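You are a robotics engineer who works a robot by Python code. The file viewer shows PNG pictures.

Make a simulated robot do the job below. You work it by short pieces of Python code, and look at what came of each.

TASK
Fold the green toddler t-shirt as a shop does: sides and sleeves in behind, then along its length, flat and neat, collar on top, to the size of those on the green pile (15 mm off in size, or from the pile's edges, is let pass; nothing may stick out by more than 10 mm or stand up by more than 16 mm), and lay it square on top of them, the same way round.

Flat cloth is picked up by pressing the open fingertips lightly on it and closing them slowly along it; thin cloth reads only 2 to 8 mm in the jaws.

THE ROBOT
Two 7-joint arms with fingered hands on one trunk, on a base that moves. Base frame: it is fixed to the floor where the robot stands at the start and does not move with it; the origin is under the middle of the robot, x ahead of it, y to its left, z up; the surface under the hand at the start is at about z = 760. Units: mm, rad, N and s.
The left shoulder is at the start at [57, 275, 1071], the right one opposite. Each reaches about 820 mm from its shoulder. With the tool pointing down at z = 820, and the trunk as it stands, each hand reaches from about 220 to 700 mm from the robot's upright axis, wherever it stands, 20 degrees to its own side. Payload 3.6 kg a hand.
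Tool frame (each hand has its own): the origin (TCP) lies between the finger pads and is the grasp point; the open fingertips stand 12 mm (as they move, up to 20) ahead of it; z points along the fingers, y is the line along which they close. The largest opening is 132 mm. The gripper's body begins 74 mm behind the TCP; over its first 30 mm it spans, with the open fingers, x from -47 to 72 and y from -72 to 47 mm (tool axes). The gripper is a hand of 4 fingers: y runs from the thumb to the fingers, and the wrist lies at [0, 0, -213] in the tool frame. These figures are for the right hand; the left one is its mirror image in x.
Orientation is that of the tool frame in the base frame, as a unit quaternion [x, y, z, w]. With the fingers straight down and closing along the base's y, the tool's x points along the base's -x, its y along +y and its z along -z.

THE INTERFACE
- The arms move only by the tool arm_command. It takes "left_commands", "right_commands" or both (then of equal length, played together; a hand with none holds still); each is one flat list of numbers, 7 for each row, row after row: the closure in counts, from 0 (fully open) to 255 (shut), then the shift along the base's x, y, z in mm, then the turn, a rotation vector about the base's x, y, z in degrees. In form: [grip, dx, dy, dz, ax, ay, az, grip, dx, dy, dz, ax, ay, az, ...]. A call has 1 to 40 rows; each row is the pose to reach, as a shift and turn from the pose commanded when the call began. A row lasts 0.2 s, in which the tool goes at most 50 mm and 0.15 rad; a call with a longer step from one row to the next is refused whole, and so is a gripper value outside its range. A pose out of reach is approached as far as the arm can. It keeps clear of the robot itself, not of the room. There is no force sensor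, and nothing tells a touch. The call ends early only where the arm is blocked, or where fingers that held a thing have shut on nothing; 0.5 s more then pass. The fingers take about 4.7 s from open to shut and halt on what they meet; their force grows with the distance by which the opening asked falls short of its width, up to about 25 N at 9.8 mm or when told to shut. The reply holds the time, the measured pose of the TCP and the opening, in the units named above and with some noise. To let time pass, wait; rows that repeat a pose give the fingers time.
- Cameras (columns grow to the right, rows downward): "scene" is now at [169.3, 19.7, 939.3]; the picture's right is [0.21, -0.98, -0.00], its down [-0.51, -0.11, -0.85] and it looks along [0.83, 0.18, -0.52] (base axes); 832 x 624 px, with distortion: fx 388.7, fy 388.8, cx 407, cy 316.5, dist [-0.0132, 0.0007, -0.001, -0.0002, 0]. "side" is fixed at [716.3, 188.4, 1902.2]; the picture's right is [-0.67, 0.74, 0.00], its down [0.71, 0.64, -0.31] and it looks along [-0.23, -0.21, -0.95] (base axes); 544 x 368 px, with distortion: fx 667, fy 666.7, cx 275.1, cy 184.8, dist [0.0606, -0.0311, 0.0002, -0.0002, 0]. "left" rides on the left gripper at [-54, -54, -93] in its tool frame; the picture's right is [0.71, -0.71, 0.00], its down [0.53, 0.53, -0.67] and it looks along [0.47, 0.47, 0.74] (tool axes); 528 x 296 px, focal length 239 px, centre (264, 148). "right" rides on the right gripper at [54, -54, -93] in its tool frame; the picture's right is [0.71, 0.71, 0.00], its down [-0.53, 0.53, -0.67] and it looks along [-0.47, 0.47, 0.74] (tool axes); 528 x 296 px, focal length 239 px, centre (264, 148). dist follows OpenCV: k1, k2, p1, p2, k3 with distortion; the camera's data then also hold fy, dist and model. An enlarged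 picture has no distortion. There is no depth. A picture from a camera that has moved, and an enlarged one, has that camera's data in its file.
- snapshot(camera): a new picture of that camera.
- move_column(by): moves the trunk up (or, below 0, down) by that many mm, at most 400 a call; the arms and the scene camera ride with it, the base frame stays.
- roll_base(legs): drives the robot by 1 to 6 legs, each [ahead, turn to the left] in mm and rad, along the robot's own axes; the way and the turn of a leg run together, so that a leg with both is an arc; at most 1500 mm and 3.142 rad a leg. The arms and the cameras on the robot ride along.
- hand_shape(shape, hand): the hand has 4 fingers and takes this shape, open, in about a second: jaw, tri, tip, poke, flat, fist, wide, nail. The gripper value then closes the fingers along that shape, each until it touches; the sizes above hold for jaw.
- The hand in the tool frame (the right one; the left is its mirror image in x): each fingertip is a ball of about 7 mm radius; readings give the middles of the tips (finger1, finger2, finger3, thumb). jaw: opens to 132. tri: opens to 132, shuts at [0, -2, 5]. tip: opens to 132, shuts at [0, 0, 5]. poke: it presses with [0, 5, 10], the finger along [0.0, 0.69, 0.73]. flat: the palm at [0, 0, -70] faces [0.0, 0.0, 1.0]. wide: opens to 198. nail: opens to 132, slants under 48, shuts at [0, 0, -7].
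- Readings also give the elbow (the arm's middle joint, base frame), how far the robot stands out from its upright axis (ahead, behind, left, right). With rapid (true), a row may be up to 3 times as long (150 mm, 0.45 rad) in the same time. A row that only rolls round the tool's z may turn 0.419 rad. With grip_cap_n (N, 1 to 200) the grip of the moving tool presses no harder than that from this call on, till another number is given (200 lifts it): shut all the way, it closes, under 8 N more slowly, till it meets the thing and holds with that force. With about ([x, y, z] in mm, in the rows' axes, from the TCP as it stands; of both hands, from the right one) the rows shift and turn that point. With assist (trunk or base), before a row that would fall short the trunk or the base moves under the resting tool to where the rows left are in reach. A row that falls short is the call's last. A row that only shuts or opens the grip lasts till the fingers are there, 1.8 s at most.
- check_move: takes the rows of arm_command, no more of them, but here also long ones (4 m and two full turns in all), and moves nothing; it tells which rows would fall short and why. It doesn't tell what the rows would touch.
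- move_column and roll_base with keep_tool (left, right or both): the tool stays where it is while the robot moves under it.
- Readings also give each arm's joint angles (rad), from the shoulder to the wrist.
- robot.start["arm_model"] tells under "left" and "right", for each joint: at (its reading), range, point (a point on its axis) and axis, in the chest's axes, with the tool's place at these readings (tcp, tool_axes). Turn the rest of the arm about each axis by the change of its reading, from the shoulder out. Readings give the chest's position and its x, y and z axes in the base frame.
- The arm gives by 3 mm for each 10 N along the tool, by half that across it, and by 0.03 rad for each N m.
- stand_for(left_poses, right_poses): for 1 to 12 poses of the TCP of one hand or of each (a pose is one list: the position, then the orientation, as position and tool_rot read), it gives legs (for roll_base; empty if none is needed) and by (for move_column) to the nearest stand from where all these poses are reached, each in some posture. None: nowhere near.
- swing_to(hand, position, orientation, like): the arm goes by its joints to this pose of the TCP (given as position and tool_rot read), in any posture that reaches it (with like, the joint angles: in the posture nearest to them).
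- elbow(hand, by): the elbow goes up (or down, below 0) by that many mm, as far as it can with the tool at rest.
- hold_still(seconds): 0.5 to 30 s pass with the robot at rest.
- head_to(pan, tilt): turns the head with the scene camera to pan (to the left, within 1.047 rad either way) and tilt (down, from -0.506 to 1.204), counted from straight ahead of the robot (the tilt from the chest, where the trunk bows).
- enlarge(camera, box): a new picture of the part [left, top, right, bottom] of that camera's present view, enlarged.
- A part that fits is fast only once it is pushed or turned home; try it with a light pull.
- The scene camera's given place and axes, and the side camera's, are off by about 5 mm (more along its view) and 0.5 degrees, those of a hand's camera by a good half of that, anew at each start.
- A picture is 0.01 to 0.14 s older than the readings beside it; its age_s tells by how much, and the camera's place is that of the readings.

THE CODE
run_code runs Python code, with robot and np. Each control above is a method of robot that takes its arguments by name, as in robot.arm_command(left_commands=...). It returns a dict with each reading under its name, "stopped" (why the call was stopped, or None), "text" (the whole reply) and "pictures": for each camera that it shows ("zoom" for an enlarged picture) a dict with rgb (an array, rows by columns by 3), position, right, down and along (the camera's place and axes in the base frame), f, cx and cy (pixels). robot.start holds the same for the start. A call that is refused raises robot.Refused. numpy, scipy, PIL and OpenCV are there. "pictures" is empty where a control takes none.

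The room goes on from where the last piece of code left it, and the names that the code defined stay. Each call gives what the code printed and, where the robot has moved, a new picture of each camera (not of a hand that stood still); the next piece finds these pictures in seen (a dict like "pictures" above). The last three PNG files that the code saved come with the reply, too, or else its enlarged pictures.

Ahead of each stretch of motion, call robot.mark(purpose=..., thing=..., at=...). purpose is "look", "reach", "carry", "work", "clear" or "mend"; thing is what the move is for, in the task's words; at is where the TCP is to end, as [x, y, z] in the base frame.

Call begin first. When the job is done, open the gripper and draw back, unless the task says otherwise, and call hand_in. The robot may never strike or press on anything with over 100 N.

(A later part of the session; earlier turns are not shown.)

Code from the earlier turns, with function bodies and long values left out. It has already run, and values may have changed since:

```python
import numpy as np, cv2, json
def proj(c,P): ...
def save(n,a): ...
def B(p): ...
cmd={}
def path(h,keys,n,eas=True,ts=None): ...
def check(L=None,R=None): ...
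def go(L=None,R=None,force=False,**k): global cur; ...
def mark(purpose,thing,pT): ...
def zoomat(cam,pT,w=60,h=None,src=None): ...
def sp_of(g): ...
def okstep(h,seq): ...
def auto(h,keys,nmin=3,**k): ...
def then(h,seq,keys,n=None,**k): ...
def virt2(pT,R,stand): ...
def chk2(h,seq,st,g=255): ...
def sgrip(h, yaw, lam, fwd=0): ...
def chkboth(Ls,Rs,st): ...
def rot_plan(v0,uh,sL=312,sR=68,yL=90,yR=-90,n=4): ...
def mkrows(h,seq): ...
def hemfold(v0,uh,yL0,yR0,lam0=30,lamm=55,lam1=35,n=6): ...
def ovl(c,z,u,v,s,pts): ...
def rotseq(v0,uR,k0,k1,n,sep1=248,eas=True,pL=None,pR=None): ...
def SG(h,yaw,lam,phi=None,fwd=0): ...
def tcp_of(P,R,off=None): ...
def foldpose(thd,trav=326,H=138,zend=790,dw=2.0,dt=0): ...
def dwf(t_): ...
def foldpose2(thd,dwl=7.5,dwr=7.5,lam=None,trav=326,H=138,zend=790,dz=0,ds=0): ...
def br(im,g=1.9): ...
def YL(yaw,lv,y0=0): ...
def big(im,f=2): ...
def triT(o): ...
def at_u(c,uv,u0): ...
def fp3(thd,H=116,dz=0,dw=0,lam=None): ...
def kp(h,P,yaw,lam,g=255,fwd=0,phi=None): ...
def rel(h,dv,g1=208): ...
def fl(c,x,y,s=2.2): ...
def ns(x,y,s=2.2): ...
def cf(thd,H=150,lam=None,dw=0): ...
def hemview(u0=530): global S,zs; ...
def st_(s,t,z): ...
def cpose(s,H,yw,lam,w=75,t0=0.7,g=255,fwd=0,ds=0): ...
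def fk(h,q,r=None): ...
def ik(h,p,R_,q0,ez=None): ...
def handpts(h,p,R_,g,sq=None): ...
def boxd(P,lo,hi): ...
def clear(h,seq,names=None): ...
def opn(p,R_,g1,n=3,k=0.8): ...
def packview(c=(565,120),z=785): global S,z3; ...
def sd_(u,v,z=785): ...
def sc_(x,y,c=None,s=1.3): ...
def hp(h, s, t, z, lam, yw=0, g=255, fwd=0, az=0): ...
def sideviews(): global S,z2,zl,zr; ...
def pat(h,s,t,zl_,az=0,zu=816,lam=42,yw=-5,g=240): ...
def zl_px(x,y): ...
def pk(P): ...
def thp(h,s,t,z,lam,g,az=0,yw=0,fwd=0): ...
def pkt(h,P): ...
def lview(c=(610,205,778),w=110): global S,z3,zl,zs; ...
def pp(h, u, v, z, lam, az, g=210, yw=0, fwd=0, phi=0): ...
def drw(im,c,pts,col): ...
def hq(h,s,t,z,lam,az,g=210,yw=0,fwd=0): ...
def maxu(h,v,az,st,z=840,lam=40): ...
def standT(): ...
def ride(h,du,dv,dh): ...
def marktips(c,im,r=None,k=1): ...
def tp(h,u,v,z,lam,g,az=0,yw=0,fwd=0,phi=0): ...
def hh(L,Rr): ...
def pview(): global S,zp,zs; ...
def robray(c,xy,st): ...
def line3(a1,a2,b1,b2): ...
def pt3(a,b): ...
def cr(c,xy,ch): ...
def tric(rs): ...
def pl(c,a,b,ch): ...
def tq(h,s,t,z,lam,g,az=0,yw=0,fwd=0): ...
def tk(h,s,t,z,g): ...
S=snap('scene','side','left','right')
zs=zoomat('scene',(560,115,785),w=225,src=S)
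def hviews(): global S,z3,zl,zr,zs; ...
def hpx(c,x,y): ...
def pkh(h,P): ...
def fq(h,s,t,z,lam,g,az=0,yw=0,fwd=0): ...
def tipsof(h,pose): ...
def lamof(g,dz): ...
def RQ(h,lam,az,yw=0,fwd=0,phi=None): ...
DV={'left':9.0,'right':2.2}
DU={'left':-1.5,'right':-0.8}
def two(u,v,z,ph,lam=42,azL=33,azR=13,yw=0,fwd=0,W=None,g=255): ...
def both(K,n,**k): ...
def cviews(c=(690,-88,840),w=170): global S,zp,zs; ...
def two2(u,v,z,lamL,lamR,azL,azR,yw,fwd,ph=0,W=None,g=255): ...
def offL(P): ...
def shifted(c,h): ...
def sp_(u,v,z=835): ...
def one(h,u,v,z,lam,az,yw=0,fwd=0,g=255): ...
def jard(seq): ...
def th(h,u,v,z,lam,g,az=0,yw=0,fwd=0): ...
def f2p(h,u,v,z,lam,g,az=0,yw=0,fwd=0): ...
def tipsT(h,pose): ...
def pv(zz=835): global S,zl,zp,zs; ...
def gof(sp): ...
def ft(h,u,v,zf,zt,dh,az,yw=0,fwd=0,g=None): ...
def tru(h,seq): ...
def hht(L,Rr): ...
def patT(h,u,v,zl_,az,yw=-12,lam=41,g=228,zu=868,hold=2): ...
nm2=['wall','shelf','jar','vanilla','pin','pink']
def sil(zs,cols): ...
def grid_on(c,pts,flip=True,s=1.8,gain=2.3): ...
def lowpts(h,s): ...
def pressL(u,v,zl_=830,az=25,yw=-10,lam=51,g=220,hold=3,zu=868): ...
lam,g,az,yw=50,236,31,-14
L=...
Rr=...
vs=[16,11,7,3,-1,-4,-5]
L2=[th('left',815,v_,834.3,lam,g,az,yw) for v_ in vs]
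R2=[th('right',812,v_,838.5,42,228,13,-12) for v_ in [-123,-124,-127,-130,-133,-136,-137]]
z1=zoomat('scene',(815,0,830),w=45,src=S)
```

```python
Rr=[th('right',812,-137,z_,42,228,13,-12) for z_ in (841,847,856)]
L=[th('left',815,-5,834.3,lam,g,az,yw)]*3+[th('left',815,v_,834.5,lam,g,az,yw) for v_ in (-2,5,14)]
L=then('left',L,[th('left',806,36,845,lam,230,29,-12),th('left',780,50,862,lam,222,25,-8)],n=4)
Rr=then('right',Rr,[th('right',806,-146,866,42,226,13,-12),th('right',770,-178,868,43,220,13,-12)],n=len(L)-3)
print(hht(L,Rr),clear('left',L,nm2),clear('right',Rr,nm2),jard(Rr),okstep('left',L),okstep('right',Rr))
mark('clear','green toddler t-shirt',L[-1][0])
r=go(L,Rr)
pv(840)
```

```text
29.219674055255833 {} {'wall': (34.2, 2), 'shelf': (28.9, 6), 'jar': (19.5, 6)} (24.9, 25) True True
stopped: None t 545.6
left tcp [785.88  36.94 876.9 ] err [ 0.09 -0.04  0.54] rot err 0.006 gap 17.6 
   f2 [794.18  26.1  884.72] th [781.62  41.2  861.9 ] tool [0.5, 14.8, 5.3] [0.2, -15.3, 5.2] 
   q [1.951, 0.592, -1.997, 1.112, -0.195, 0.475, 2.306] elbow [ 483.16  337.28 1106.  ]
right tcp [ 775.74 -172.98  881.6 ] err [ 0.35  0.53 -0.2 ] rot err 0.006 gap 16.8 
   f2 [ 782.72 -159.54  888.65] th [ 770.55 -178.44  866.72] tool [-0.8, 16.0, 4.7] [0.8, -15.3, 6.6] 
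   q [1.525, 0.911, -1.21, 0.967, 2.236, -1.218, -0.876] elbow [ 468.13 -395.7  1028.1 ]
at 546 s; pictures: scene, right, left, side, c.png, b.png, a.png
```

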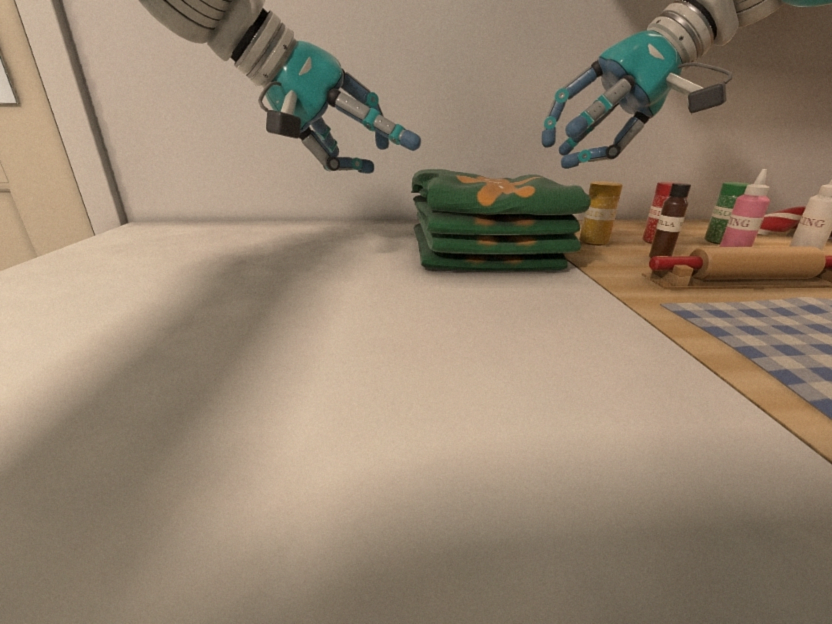

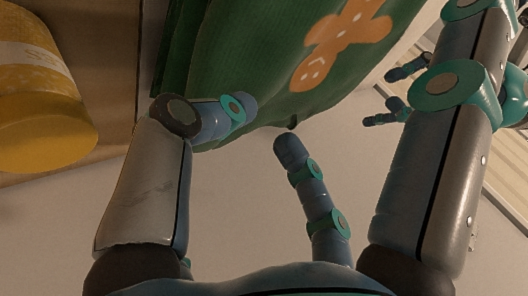

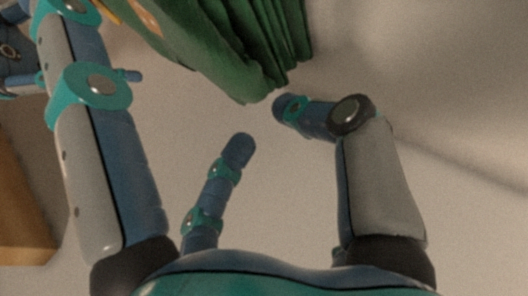

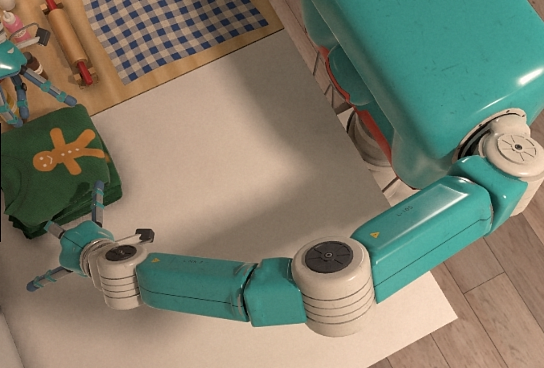

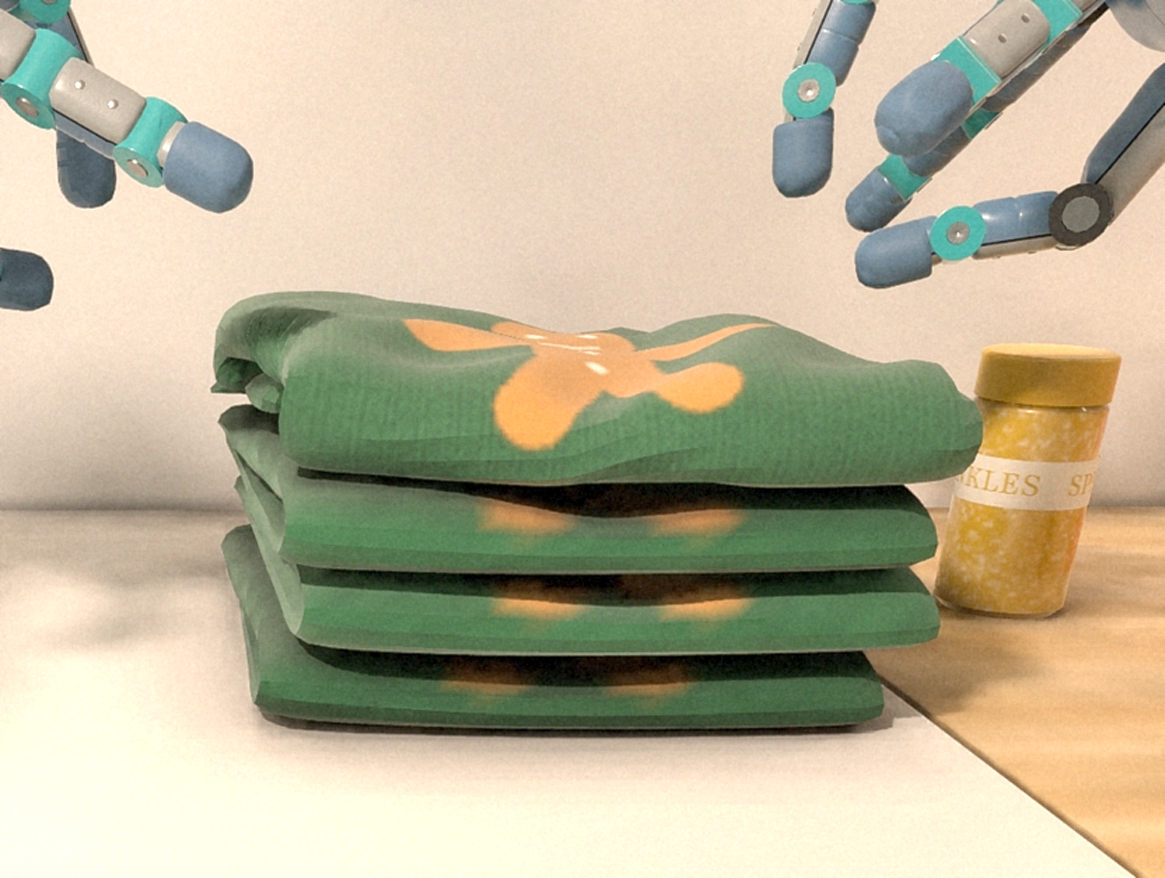

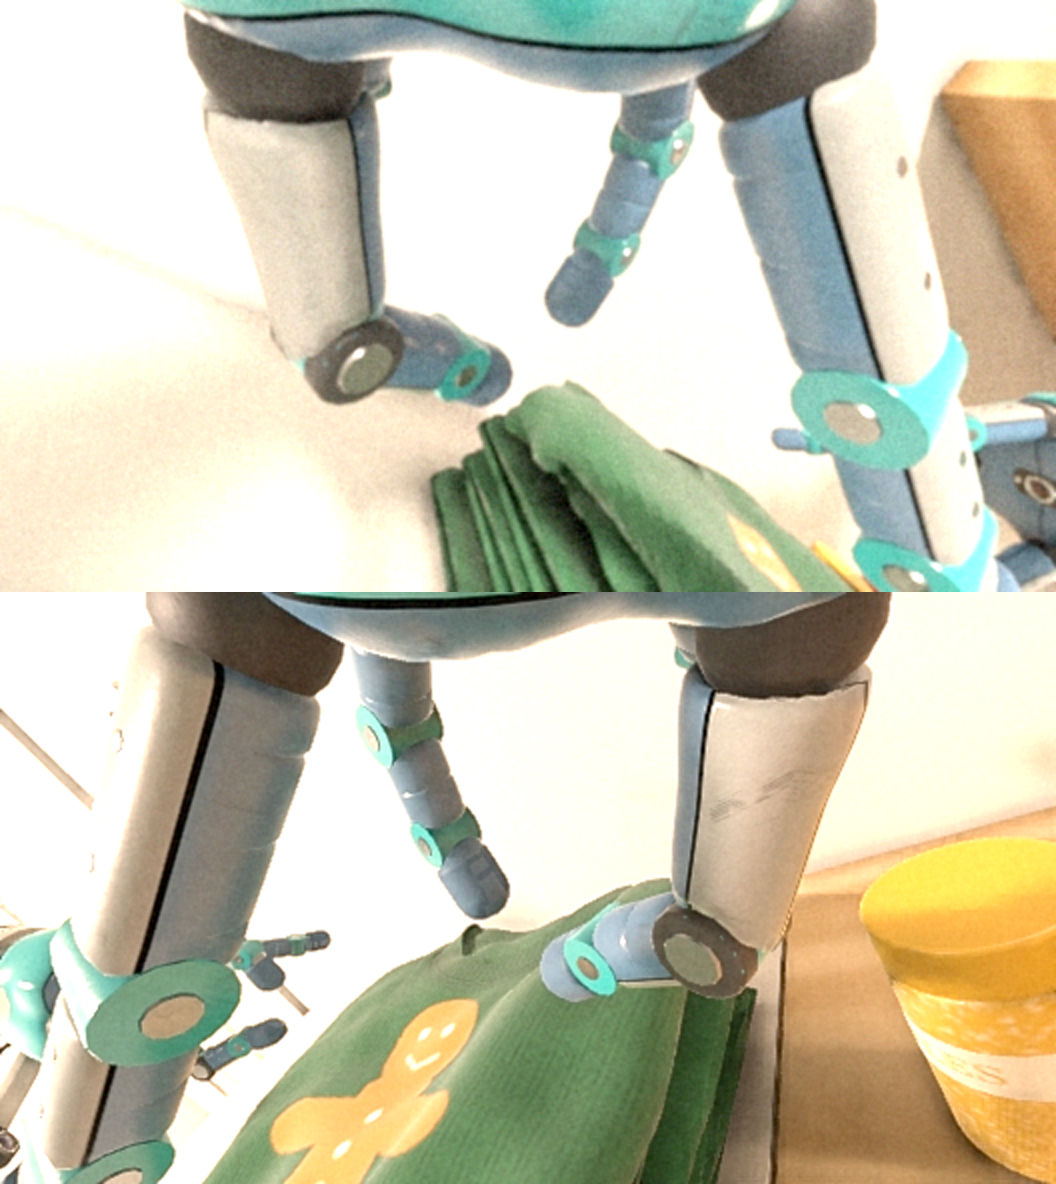

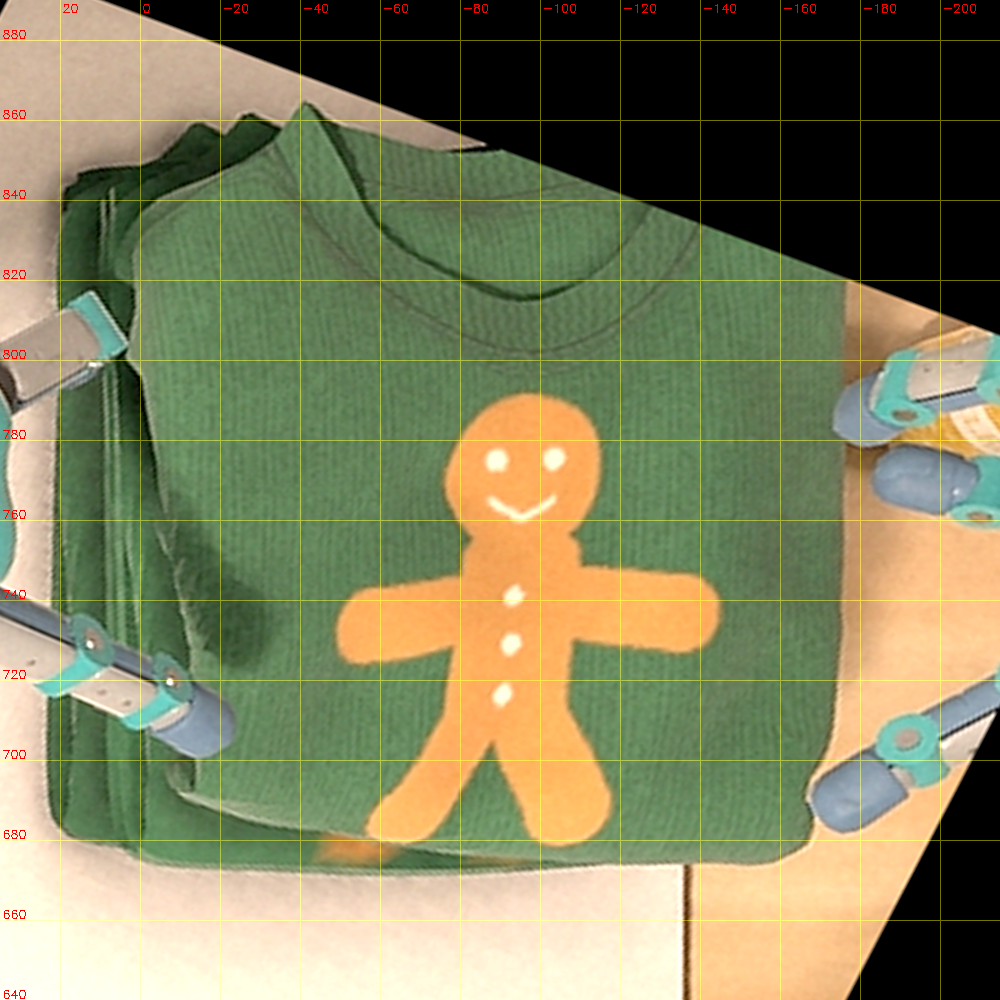

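```python
def gmask(c):
    im=cv2.GaussianBlur(c['rgb'],(0,0),0.8).astype(float)
    R_,G_,B_=im[...,0],im[...,1],im[...,2]
    m=((G_>R_*1.03)&(G_>B_*1.15))|((R_>B_*2.0)&(R_>G_*1.28))
    return cv2.morphologyEx(m.astype(np.uint8),cv2.MORPH_CLOSE,np.ones((5,5),np.uint8))
def hull(cams,us,vs_):
    Z=np.arange(825,872,0.5);H=np.zeros((len(us),len(vs_)))
    ms=[gmask(c) for c in cams]
    for i,u_ in enumerate(us):
        for j,v_ in enumerate(vs_):
            ok=np.ones(len(Z),bool)
            for c,m in zip(cams,ms):
                uv=np.array([proj(c,B((u_,v_,z_))) for z_ in Z]);x=np.round(uv[:,0]).astype(int);y=np.round(uv[:,1]).astype(int)
                ins=(x>=0)&(y>=0)&(x<m.shape[1])&(y<m.shape[0])
                o=np.ones(len(Z),bool);o[ins]=m[y[ins],x[ins]]>0;ok&=o
            H[i,j]=Z[ok].max() if ok.any() else 0
    return H
def shift(c,h):
    c=dict(c);c['position']=np.array(c['position'])+B((DU[h],DV[h],0))-B((0,0,0));return c
zr=shift(zoomat('right',(770,-40,850),w=130,src=S),'right')
zl=shift(zoomat('left',(790,-20,848),w=130,src=S),'left')
us=list(range(840,679,-15));vs_=list(range(0,-75,-10))
for nm,cams in (('scene',[zs]),('right',[zr]),('left',[zl])):
    print(nm);H=hull(cams,us,vs_)
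    print('    ',vs_)
    for u_,row in zip(us,H): print(u_,np.round(row).astype(int))
save('a.png',big(br(np.ascontiguousarray(zr['rgb'][::-1,::-1]),2.3),2));save('b.png',big(br(np.ascontiguousarray(zl['rgb'][::-1,::-1]),2.3),2))
```

```text
scene
     [0, -10, -20, -30, -40, -50, -60, -70]
840 [  0 847 850 850 850 848 847 846]
825 [  0 849 851 852 851 849 848 846]
810 [826 850 852 853 852 850 850 848]
795 [840 852 854 854 854 852 850 850]
780 [846 854 855 856 854 852 852 850]
765 [850 856 856 856 855 854 852 851]
750 [852 858 858 858 856 855 854 852]
735 [855 858 860 859 857 856 855 852]
720 [857 860 861 860 858 858 856 854]
705 [860 862 862 861 860 858 857 854]
690 [861 864 864 862 861 860 857 854]
right
     [0, -10, -20, -30, -40, -50, -60, -70]
840 [840 841 841 842 840 844 847 850]
825 [846 848 848 849 850 850 849 852]
810 [848 851 853 855 856 857 858 858]
795 [850 852 855 858 860 862 864 865]
780 [850 854 856 859 862 864 866 869]
765 [851 854 856 860 862 865 868 870]
750 [872 854 858 860 863 866 868 870]
735 [851 854 857 860 862 865 868 871]
720 [848 852 854 858 861 864 867 870]
705 [872 872 872 872 859 862 865 868]
690 [872 872 872 872 872 872 872 872]
left
     [0, -10, -20, -30, -40, -50, -60, -70]
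840 [  0   0 842 849 848 847 845 844]
825 [828 849 854 854 850 850 848 846]
810 [856 859 857 856 854 853 852 854]
795 [864 862 860 859 858 860 860 860]
780 [866 864 864 866 866 866 866 865]
765 [870 871 871 872 871 870 868 866]
750 [872 872 872 872 872 871 870 872]
735 [872 872 872 872 872 872 872 872]
720 [872 872 872 872 872 872 872 872]
705 [872 872 872 872 872 872 872 872]
690 [872 872 872 872 872 872 872 872]
at 546 s; pictures: a.png, b.png
```

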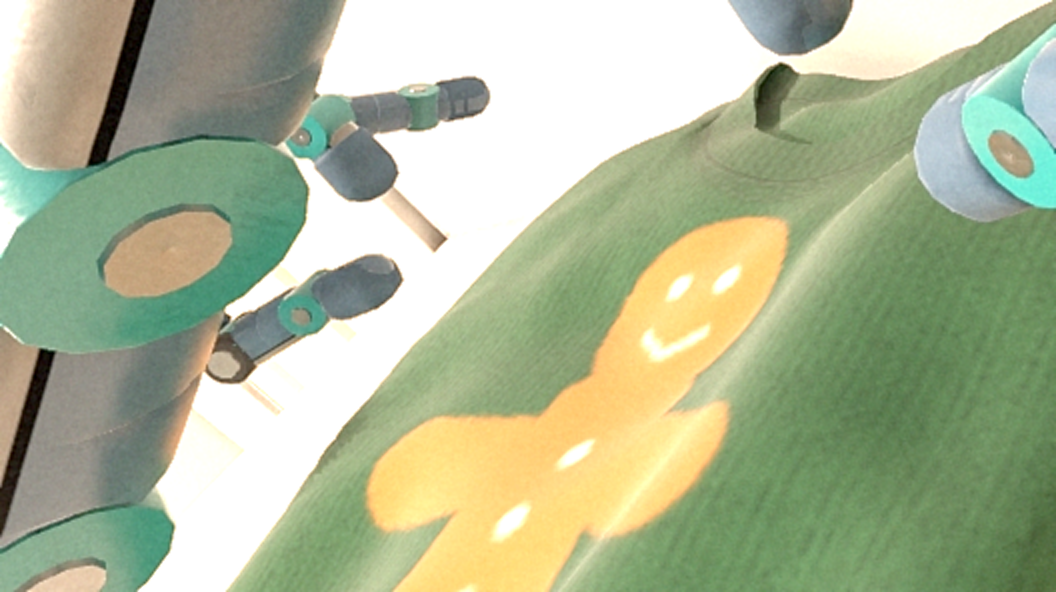

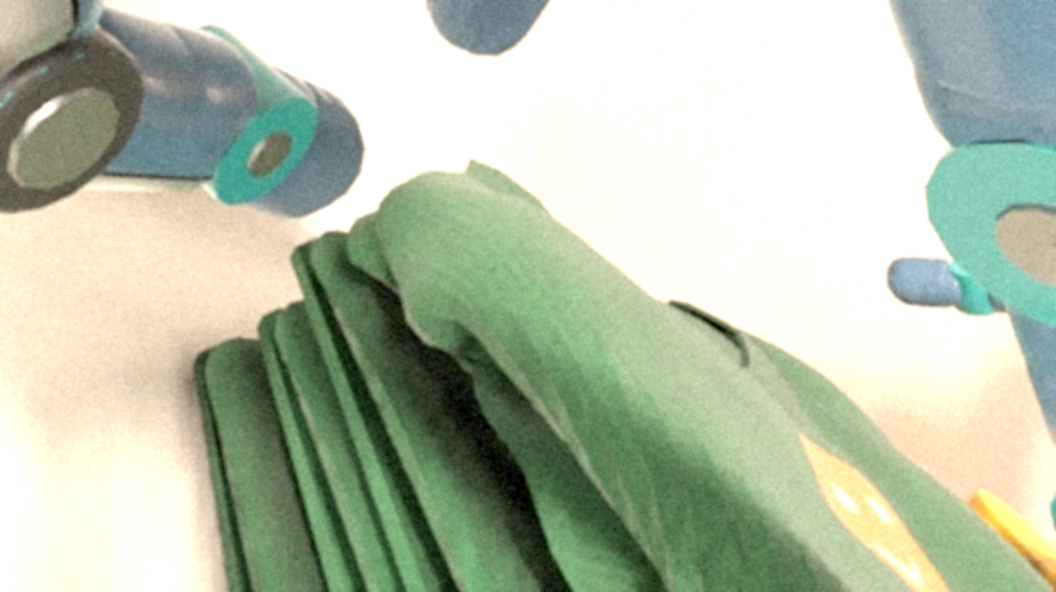

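```python
L=auto('left',[th('left',776,15,871,51,220,23,-6),th('left',774,-34,870,51,220,20,-4),th('left',774,-43,858,51,220,20,-4)],nmin=6)
L+=[th('left',774,v_,z_,51,220,20,-4) for v_,z_ in [(-45,848),(-47,840),(-48,834),(-48,831),(-48,831),(-48,831),(-48,838),(-48,849),(-48,860)]]
L=then('left',L,[th('left',762,-49,869,51,220,17,-2),th('left',724,-53,869,51,220,8,4),th('left',714,-54,858,51,220,6,6)],n=5)
L+=[th('left',u_,-54,z_,51,220,6,6) for u_,z_ in [(712,848),(710,840),(709,834),(709,831),(709,831),(709,831),(709,838),(709,849),(709,860)]]
L=then('left',L,[th('left',710,-42,869,51,220,8,4),th('left',716,5,870,51,220,12,0)],n=4)
Rh=[cmd['right']]*len(L)
print(len(L),hht(L,Rh),okstep('left',L),check(L,None))
mark('work','green toddler t-shirt',th('left',709,-54,831,51,220,6,6)[0])
if hht(L,Rh)>12 and okstep('left',L):
    r=go(L,None)
    pv(840)
```

```text
33 44.69536526267404 True every row is in reach
stopped: None t 552.7
left tcp [719.88  -8.98 884.2 ] err [ 1.05  0.55 -0.77] rot err 0.003 gap 18.3 
   f2 [723.46 -21.93 892.37] th [719.18  -2.61 869.02] tool [0.5, 14.8, 5.3] [0.8, -15.8, 4.6] 
   q [1.953, 0.616, -1.89, 1.264, -0.244, 0.517, 2.08] elbow [ 481.39  342.38 1111.1 ]
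at 553 s; pictures: scene, left, side, c.png, b.png, a.png
```

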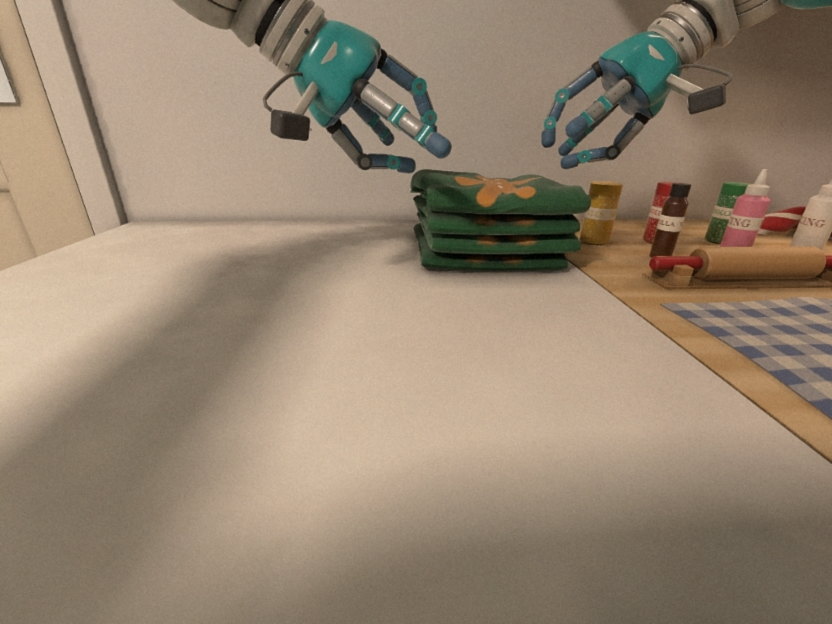

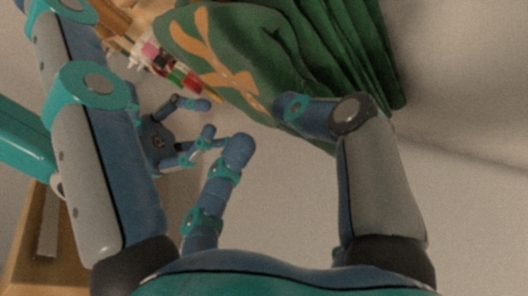

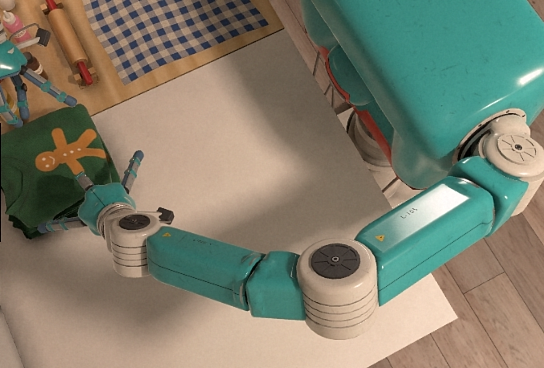

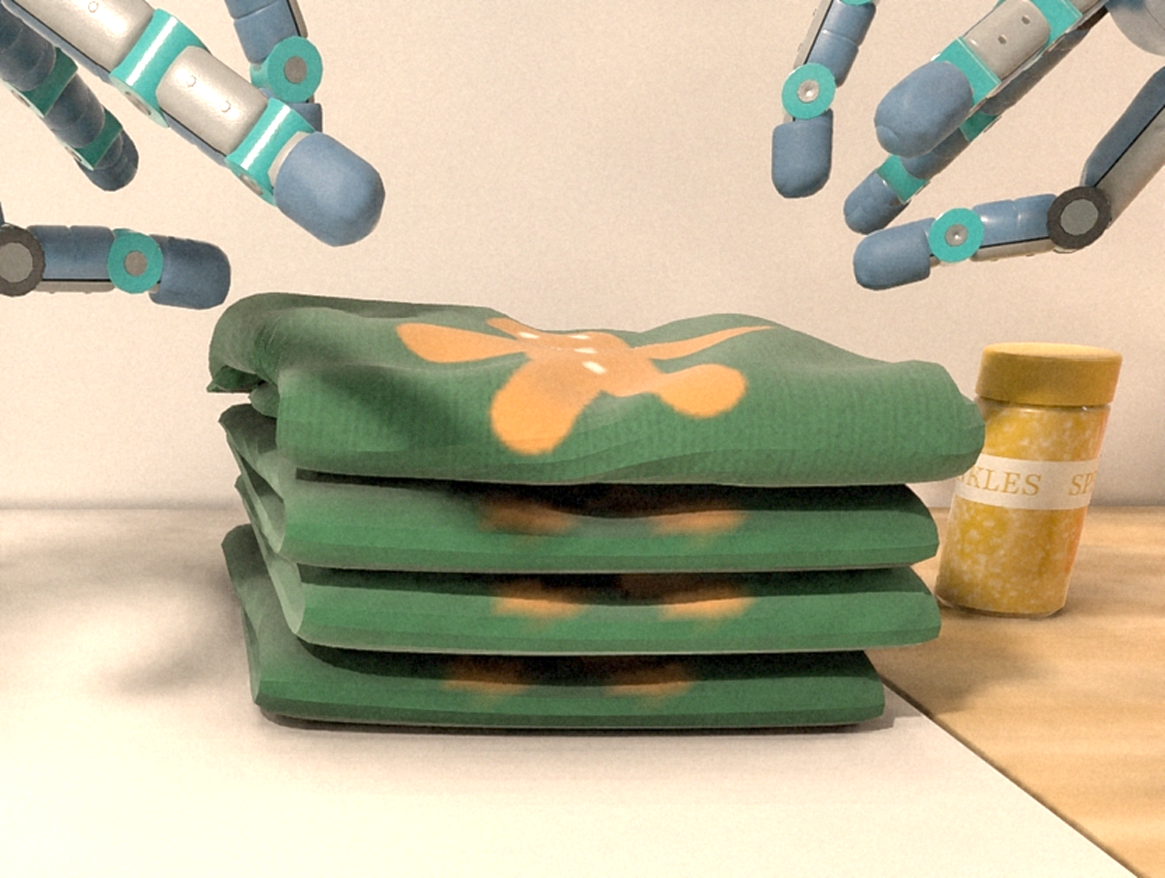

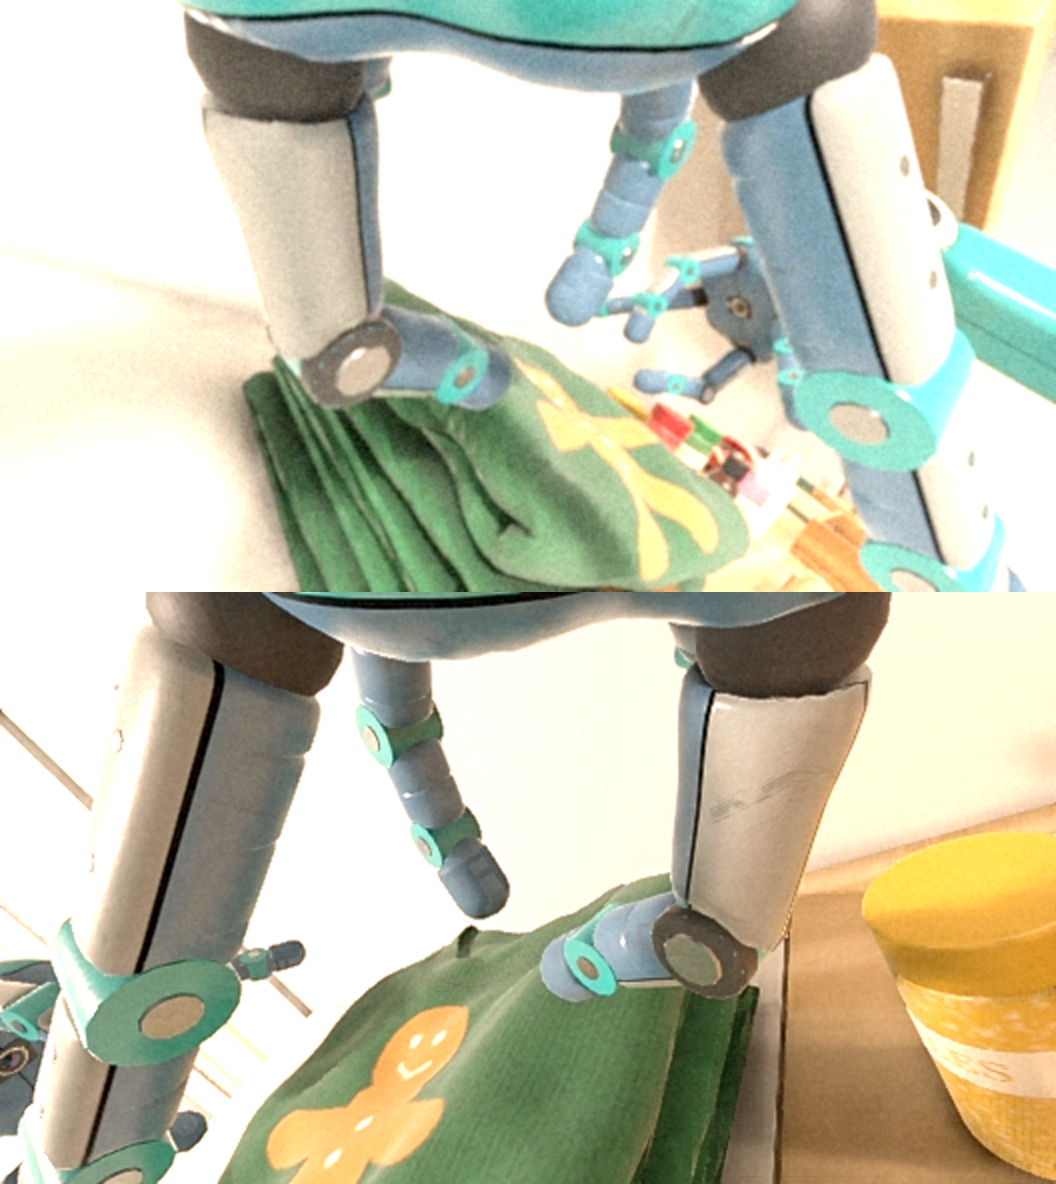

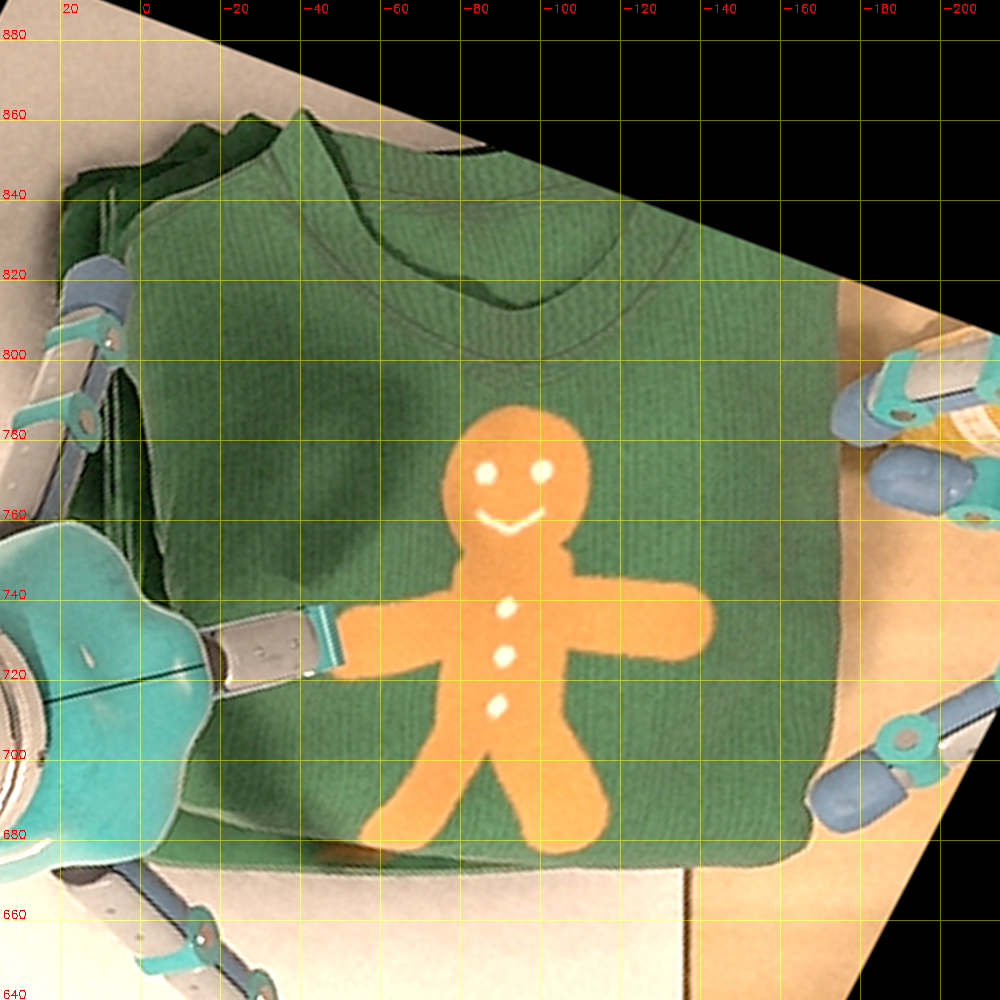

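```python
zr=shift(zoomat('right',(770,-40,850),w=130,src=S),'right')
zl=shift(zoomat('left',(770,-40,848),w=150,src=S),'left')
us=list(range(840,679,-15));vs_=list(range(0,-185,-12))
H=np.minimum(hull([zs],us,vs_),hull([zr],us,vs_))
print('   ',np.array(vs_))
for u_,row in zip(us,H): print(u_,np.round(row).astype(int))
z1=zoomat('scene',(815,0,830),w=45,src=S)
save('b.png',big(br(z1['rgb'],2.2),1.3))
save('a.png',big(br(np.ascontiguousarray(zr['rgb'][::-1,::-1]),2.3),2))
```

```text
[   0  -12  -24  -36  -48  -60  -72  -84  -96 -108 -120 -132 -144 -156
 -168 -180]
840 [  0 840 841 840 844 846 844 845 840 837 838 838 840 842 842 838]
825 [836 846 847 848 848 847 846 846 841 838 839 840 843 844 840 839]
810 [841 851 852 850 850 849 847 845 841 840 840 842 845 846 842 838]
795 [844 853 853 852 851 850 850 846 842 843 842 846 848 842 842 838]
780 [847 853 854 853 852 852 851 846 844 844 845 848 849 845 842 838]
765 [848 852 856 854 854 852 848 844 844 846 848 850 850 846 842 838]
750 [850 853 856 856 854 854 852 847 848 848 851 852 848 845 842 840]
735 [850 854 858 856 856 856 852 849 849 850 853 852 849 845 842 866]
720 [846 850 854 858 857 857 852 850 851 854 855 852 848 845 844 838]
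705 [860 862 860 858 858 856 852 852 853 856 856 852 848 846 844 850]
690 [862 862 862 860 860 858 854 854 856 858 854 852 848 870 840 852]
at 553 s; pictures: b.png, a.png
```

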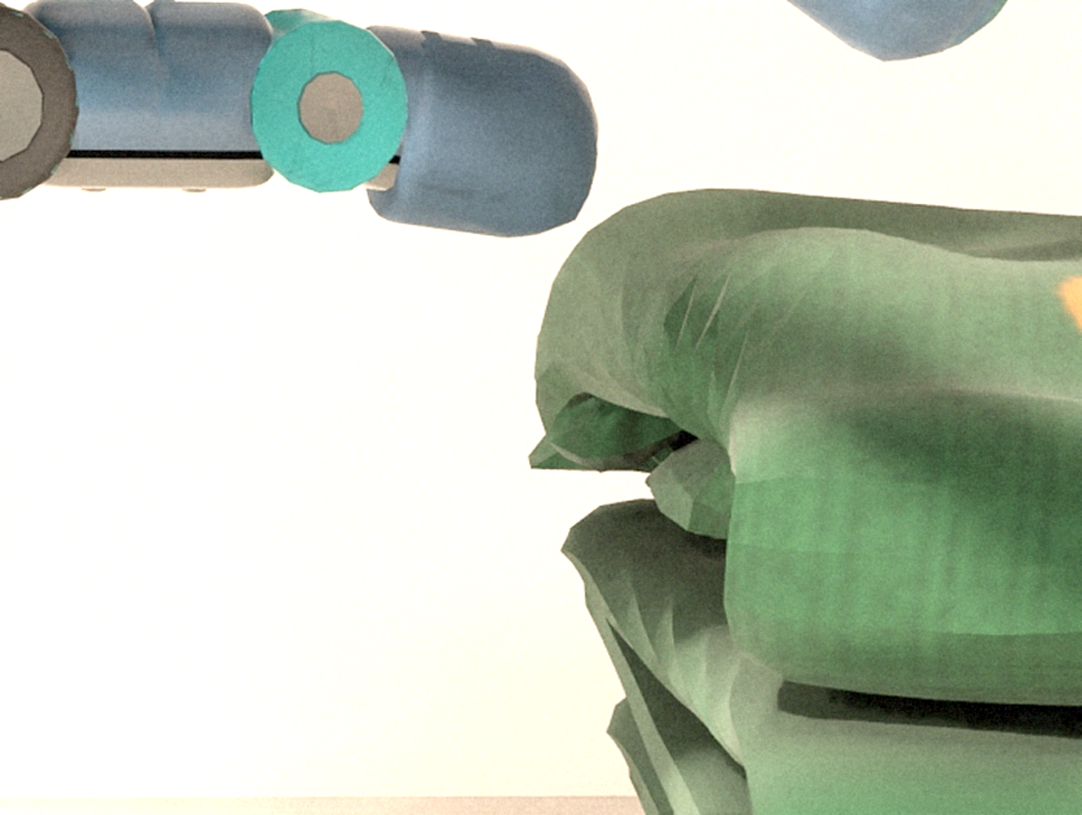

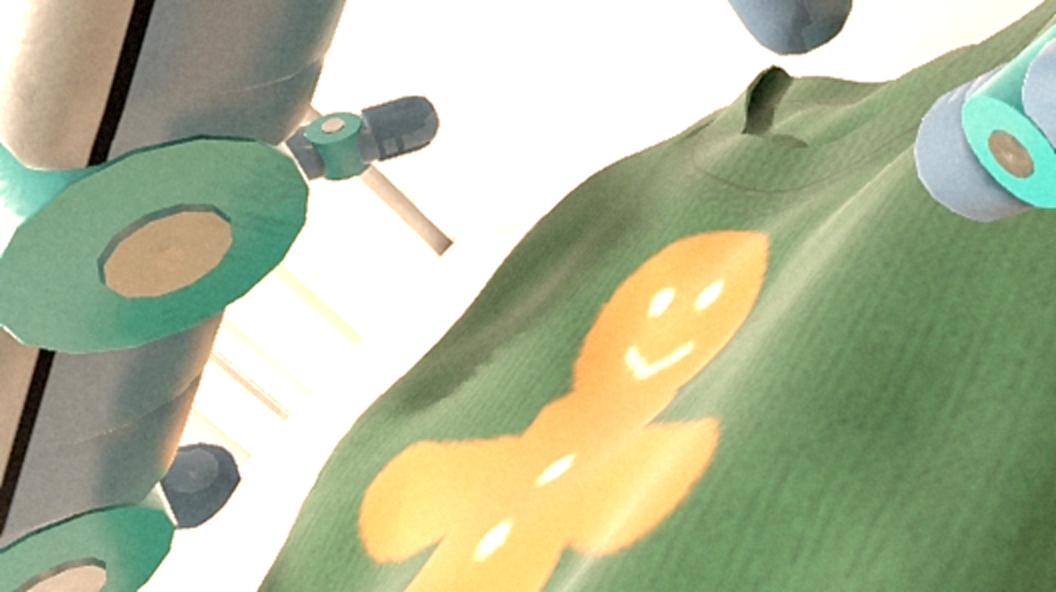

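```python
print(np.round(at_u(z1,(830/1.3,228/1.3),738),1),np.round(at_u(z1,(715/1.3,189/1.3),795),1),np.round(at_u(z1,(535/1.3,380/1.3),803),1),np.round(at_u(z1,(529/1.3,466/1.3),822),1),np.round(at_u(z1,(561/1.3,548/1.3),845),1))
L=auto('left',[th('left',736,-35,870,51,220,12,1),th('left',743,-50,858,51,220,12,2)],nmin=4)
L+=[th('left',743,v_,z_,51,220,12,2) for v_,z_ in [(-51,848),(-52,840),(-52,834),(-52,831),(-52,831),(-52,831),(-52,838),(-52,849),(-52,860)]]
L=then('left',L,[th('left',755,-50,869,51,220,15,0),th('left',798,-42,869,51,220,25,-8),th('left',808,-42,858,51,220,27,-10)],n=5)
L+=[th('left',808,v_,z_,51,220,27,-10) for v_,z_ in [(-45,848),(-48,840),(-50,834),(-50,831),(-50,831),(-50,831),(-50,838),(-50,849),(-50,860)]]
L=then('left',L,[th('left',803,-38,869,51,220,26,-9),th('left',770,45,872,51,218,22,-6)],n=6)
Rh=[cmd['right']]*len(L)
print(len(L),hht(L,Rh),okstep('left',L),check(L,None),clear('left',L,nm2))
mark('work','green toddler t-shirt',th('left',808,-50,831,51,220,27,-10)[0])
if hht(L,Rh)>12 and okstep('left',L):
    r=go(L,None)
    pv(840)
```

```text
[738.  -21.7 855.9] [795.  -15.9 854.1] [803.    1.8 834.9] [822.    1.5 823.6] [845.   -3.2 811.3]
33 45.40050135114922 True every row is in reach {}
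stopped: None t 559.8
left tcp [776.01  30.75 887.4 ] err [ 0.63 -0.45  0.1 ] rot err 0.004 gap 19.1 
   f2 [783.56  18.72 896.73] th [771.81  34.86 871.05] tool [0.4, 16.2, 5.1] [-0.5, -16.3, 6.0] 
   q [1.944, 0.616, -1.944, 1.133, -0.218, 0.506, 2.244] elbow [ 482.99  343.82 1107.  ]
at 560 s; pictures: scene, left, side, c.png, b.png, a.png
```

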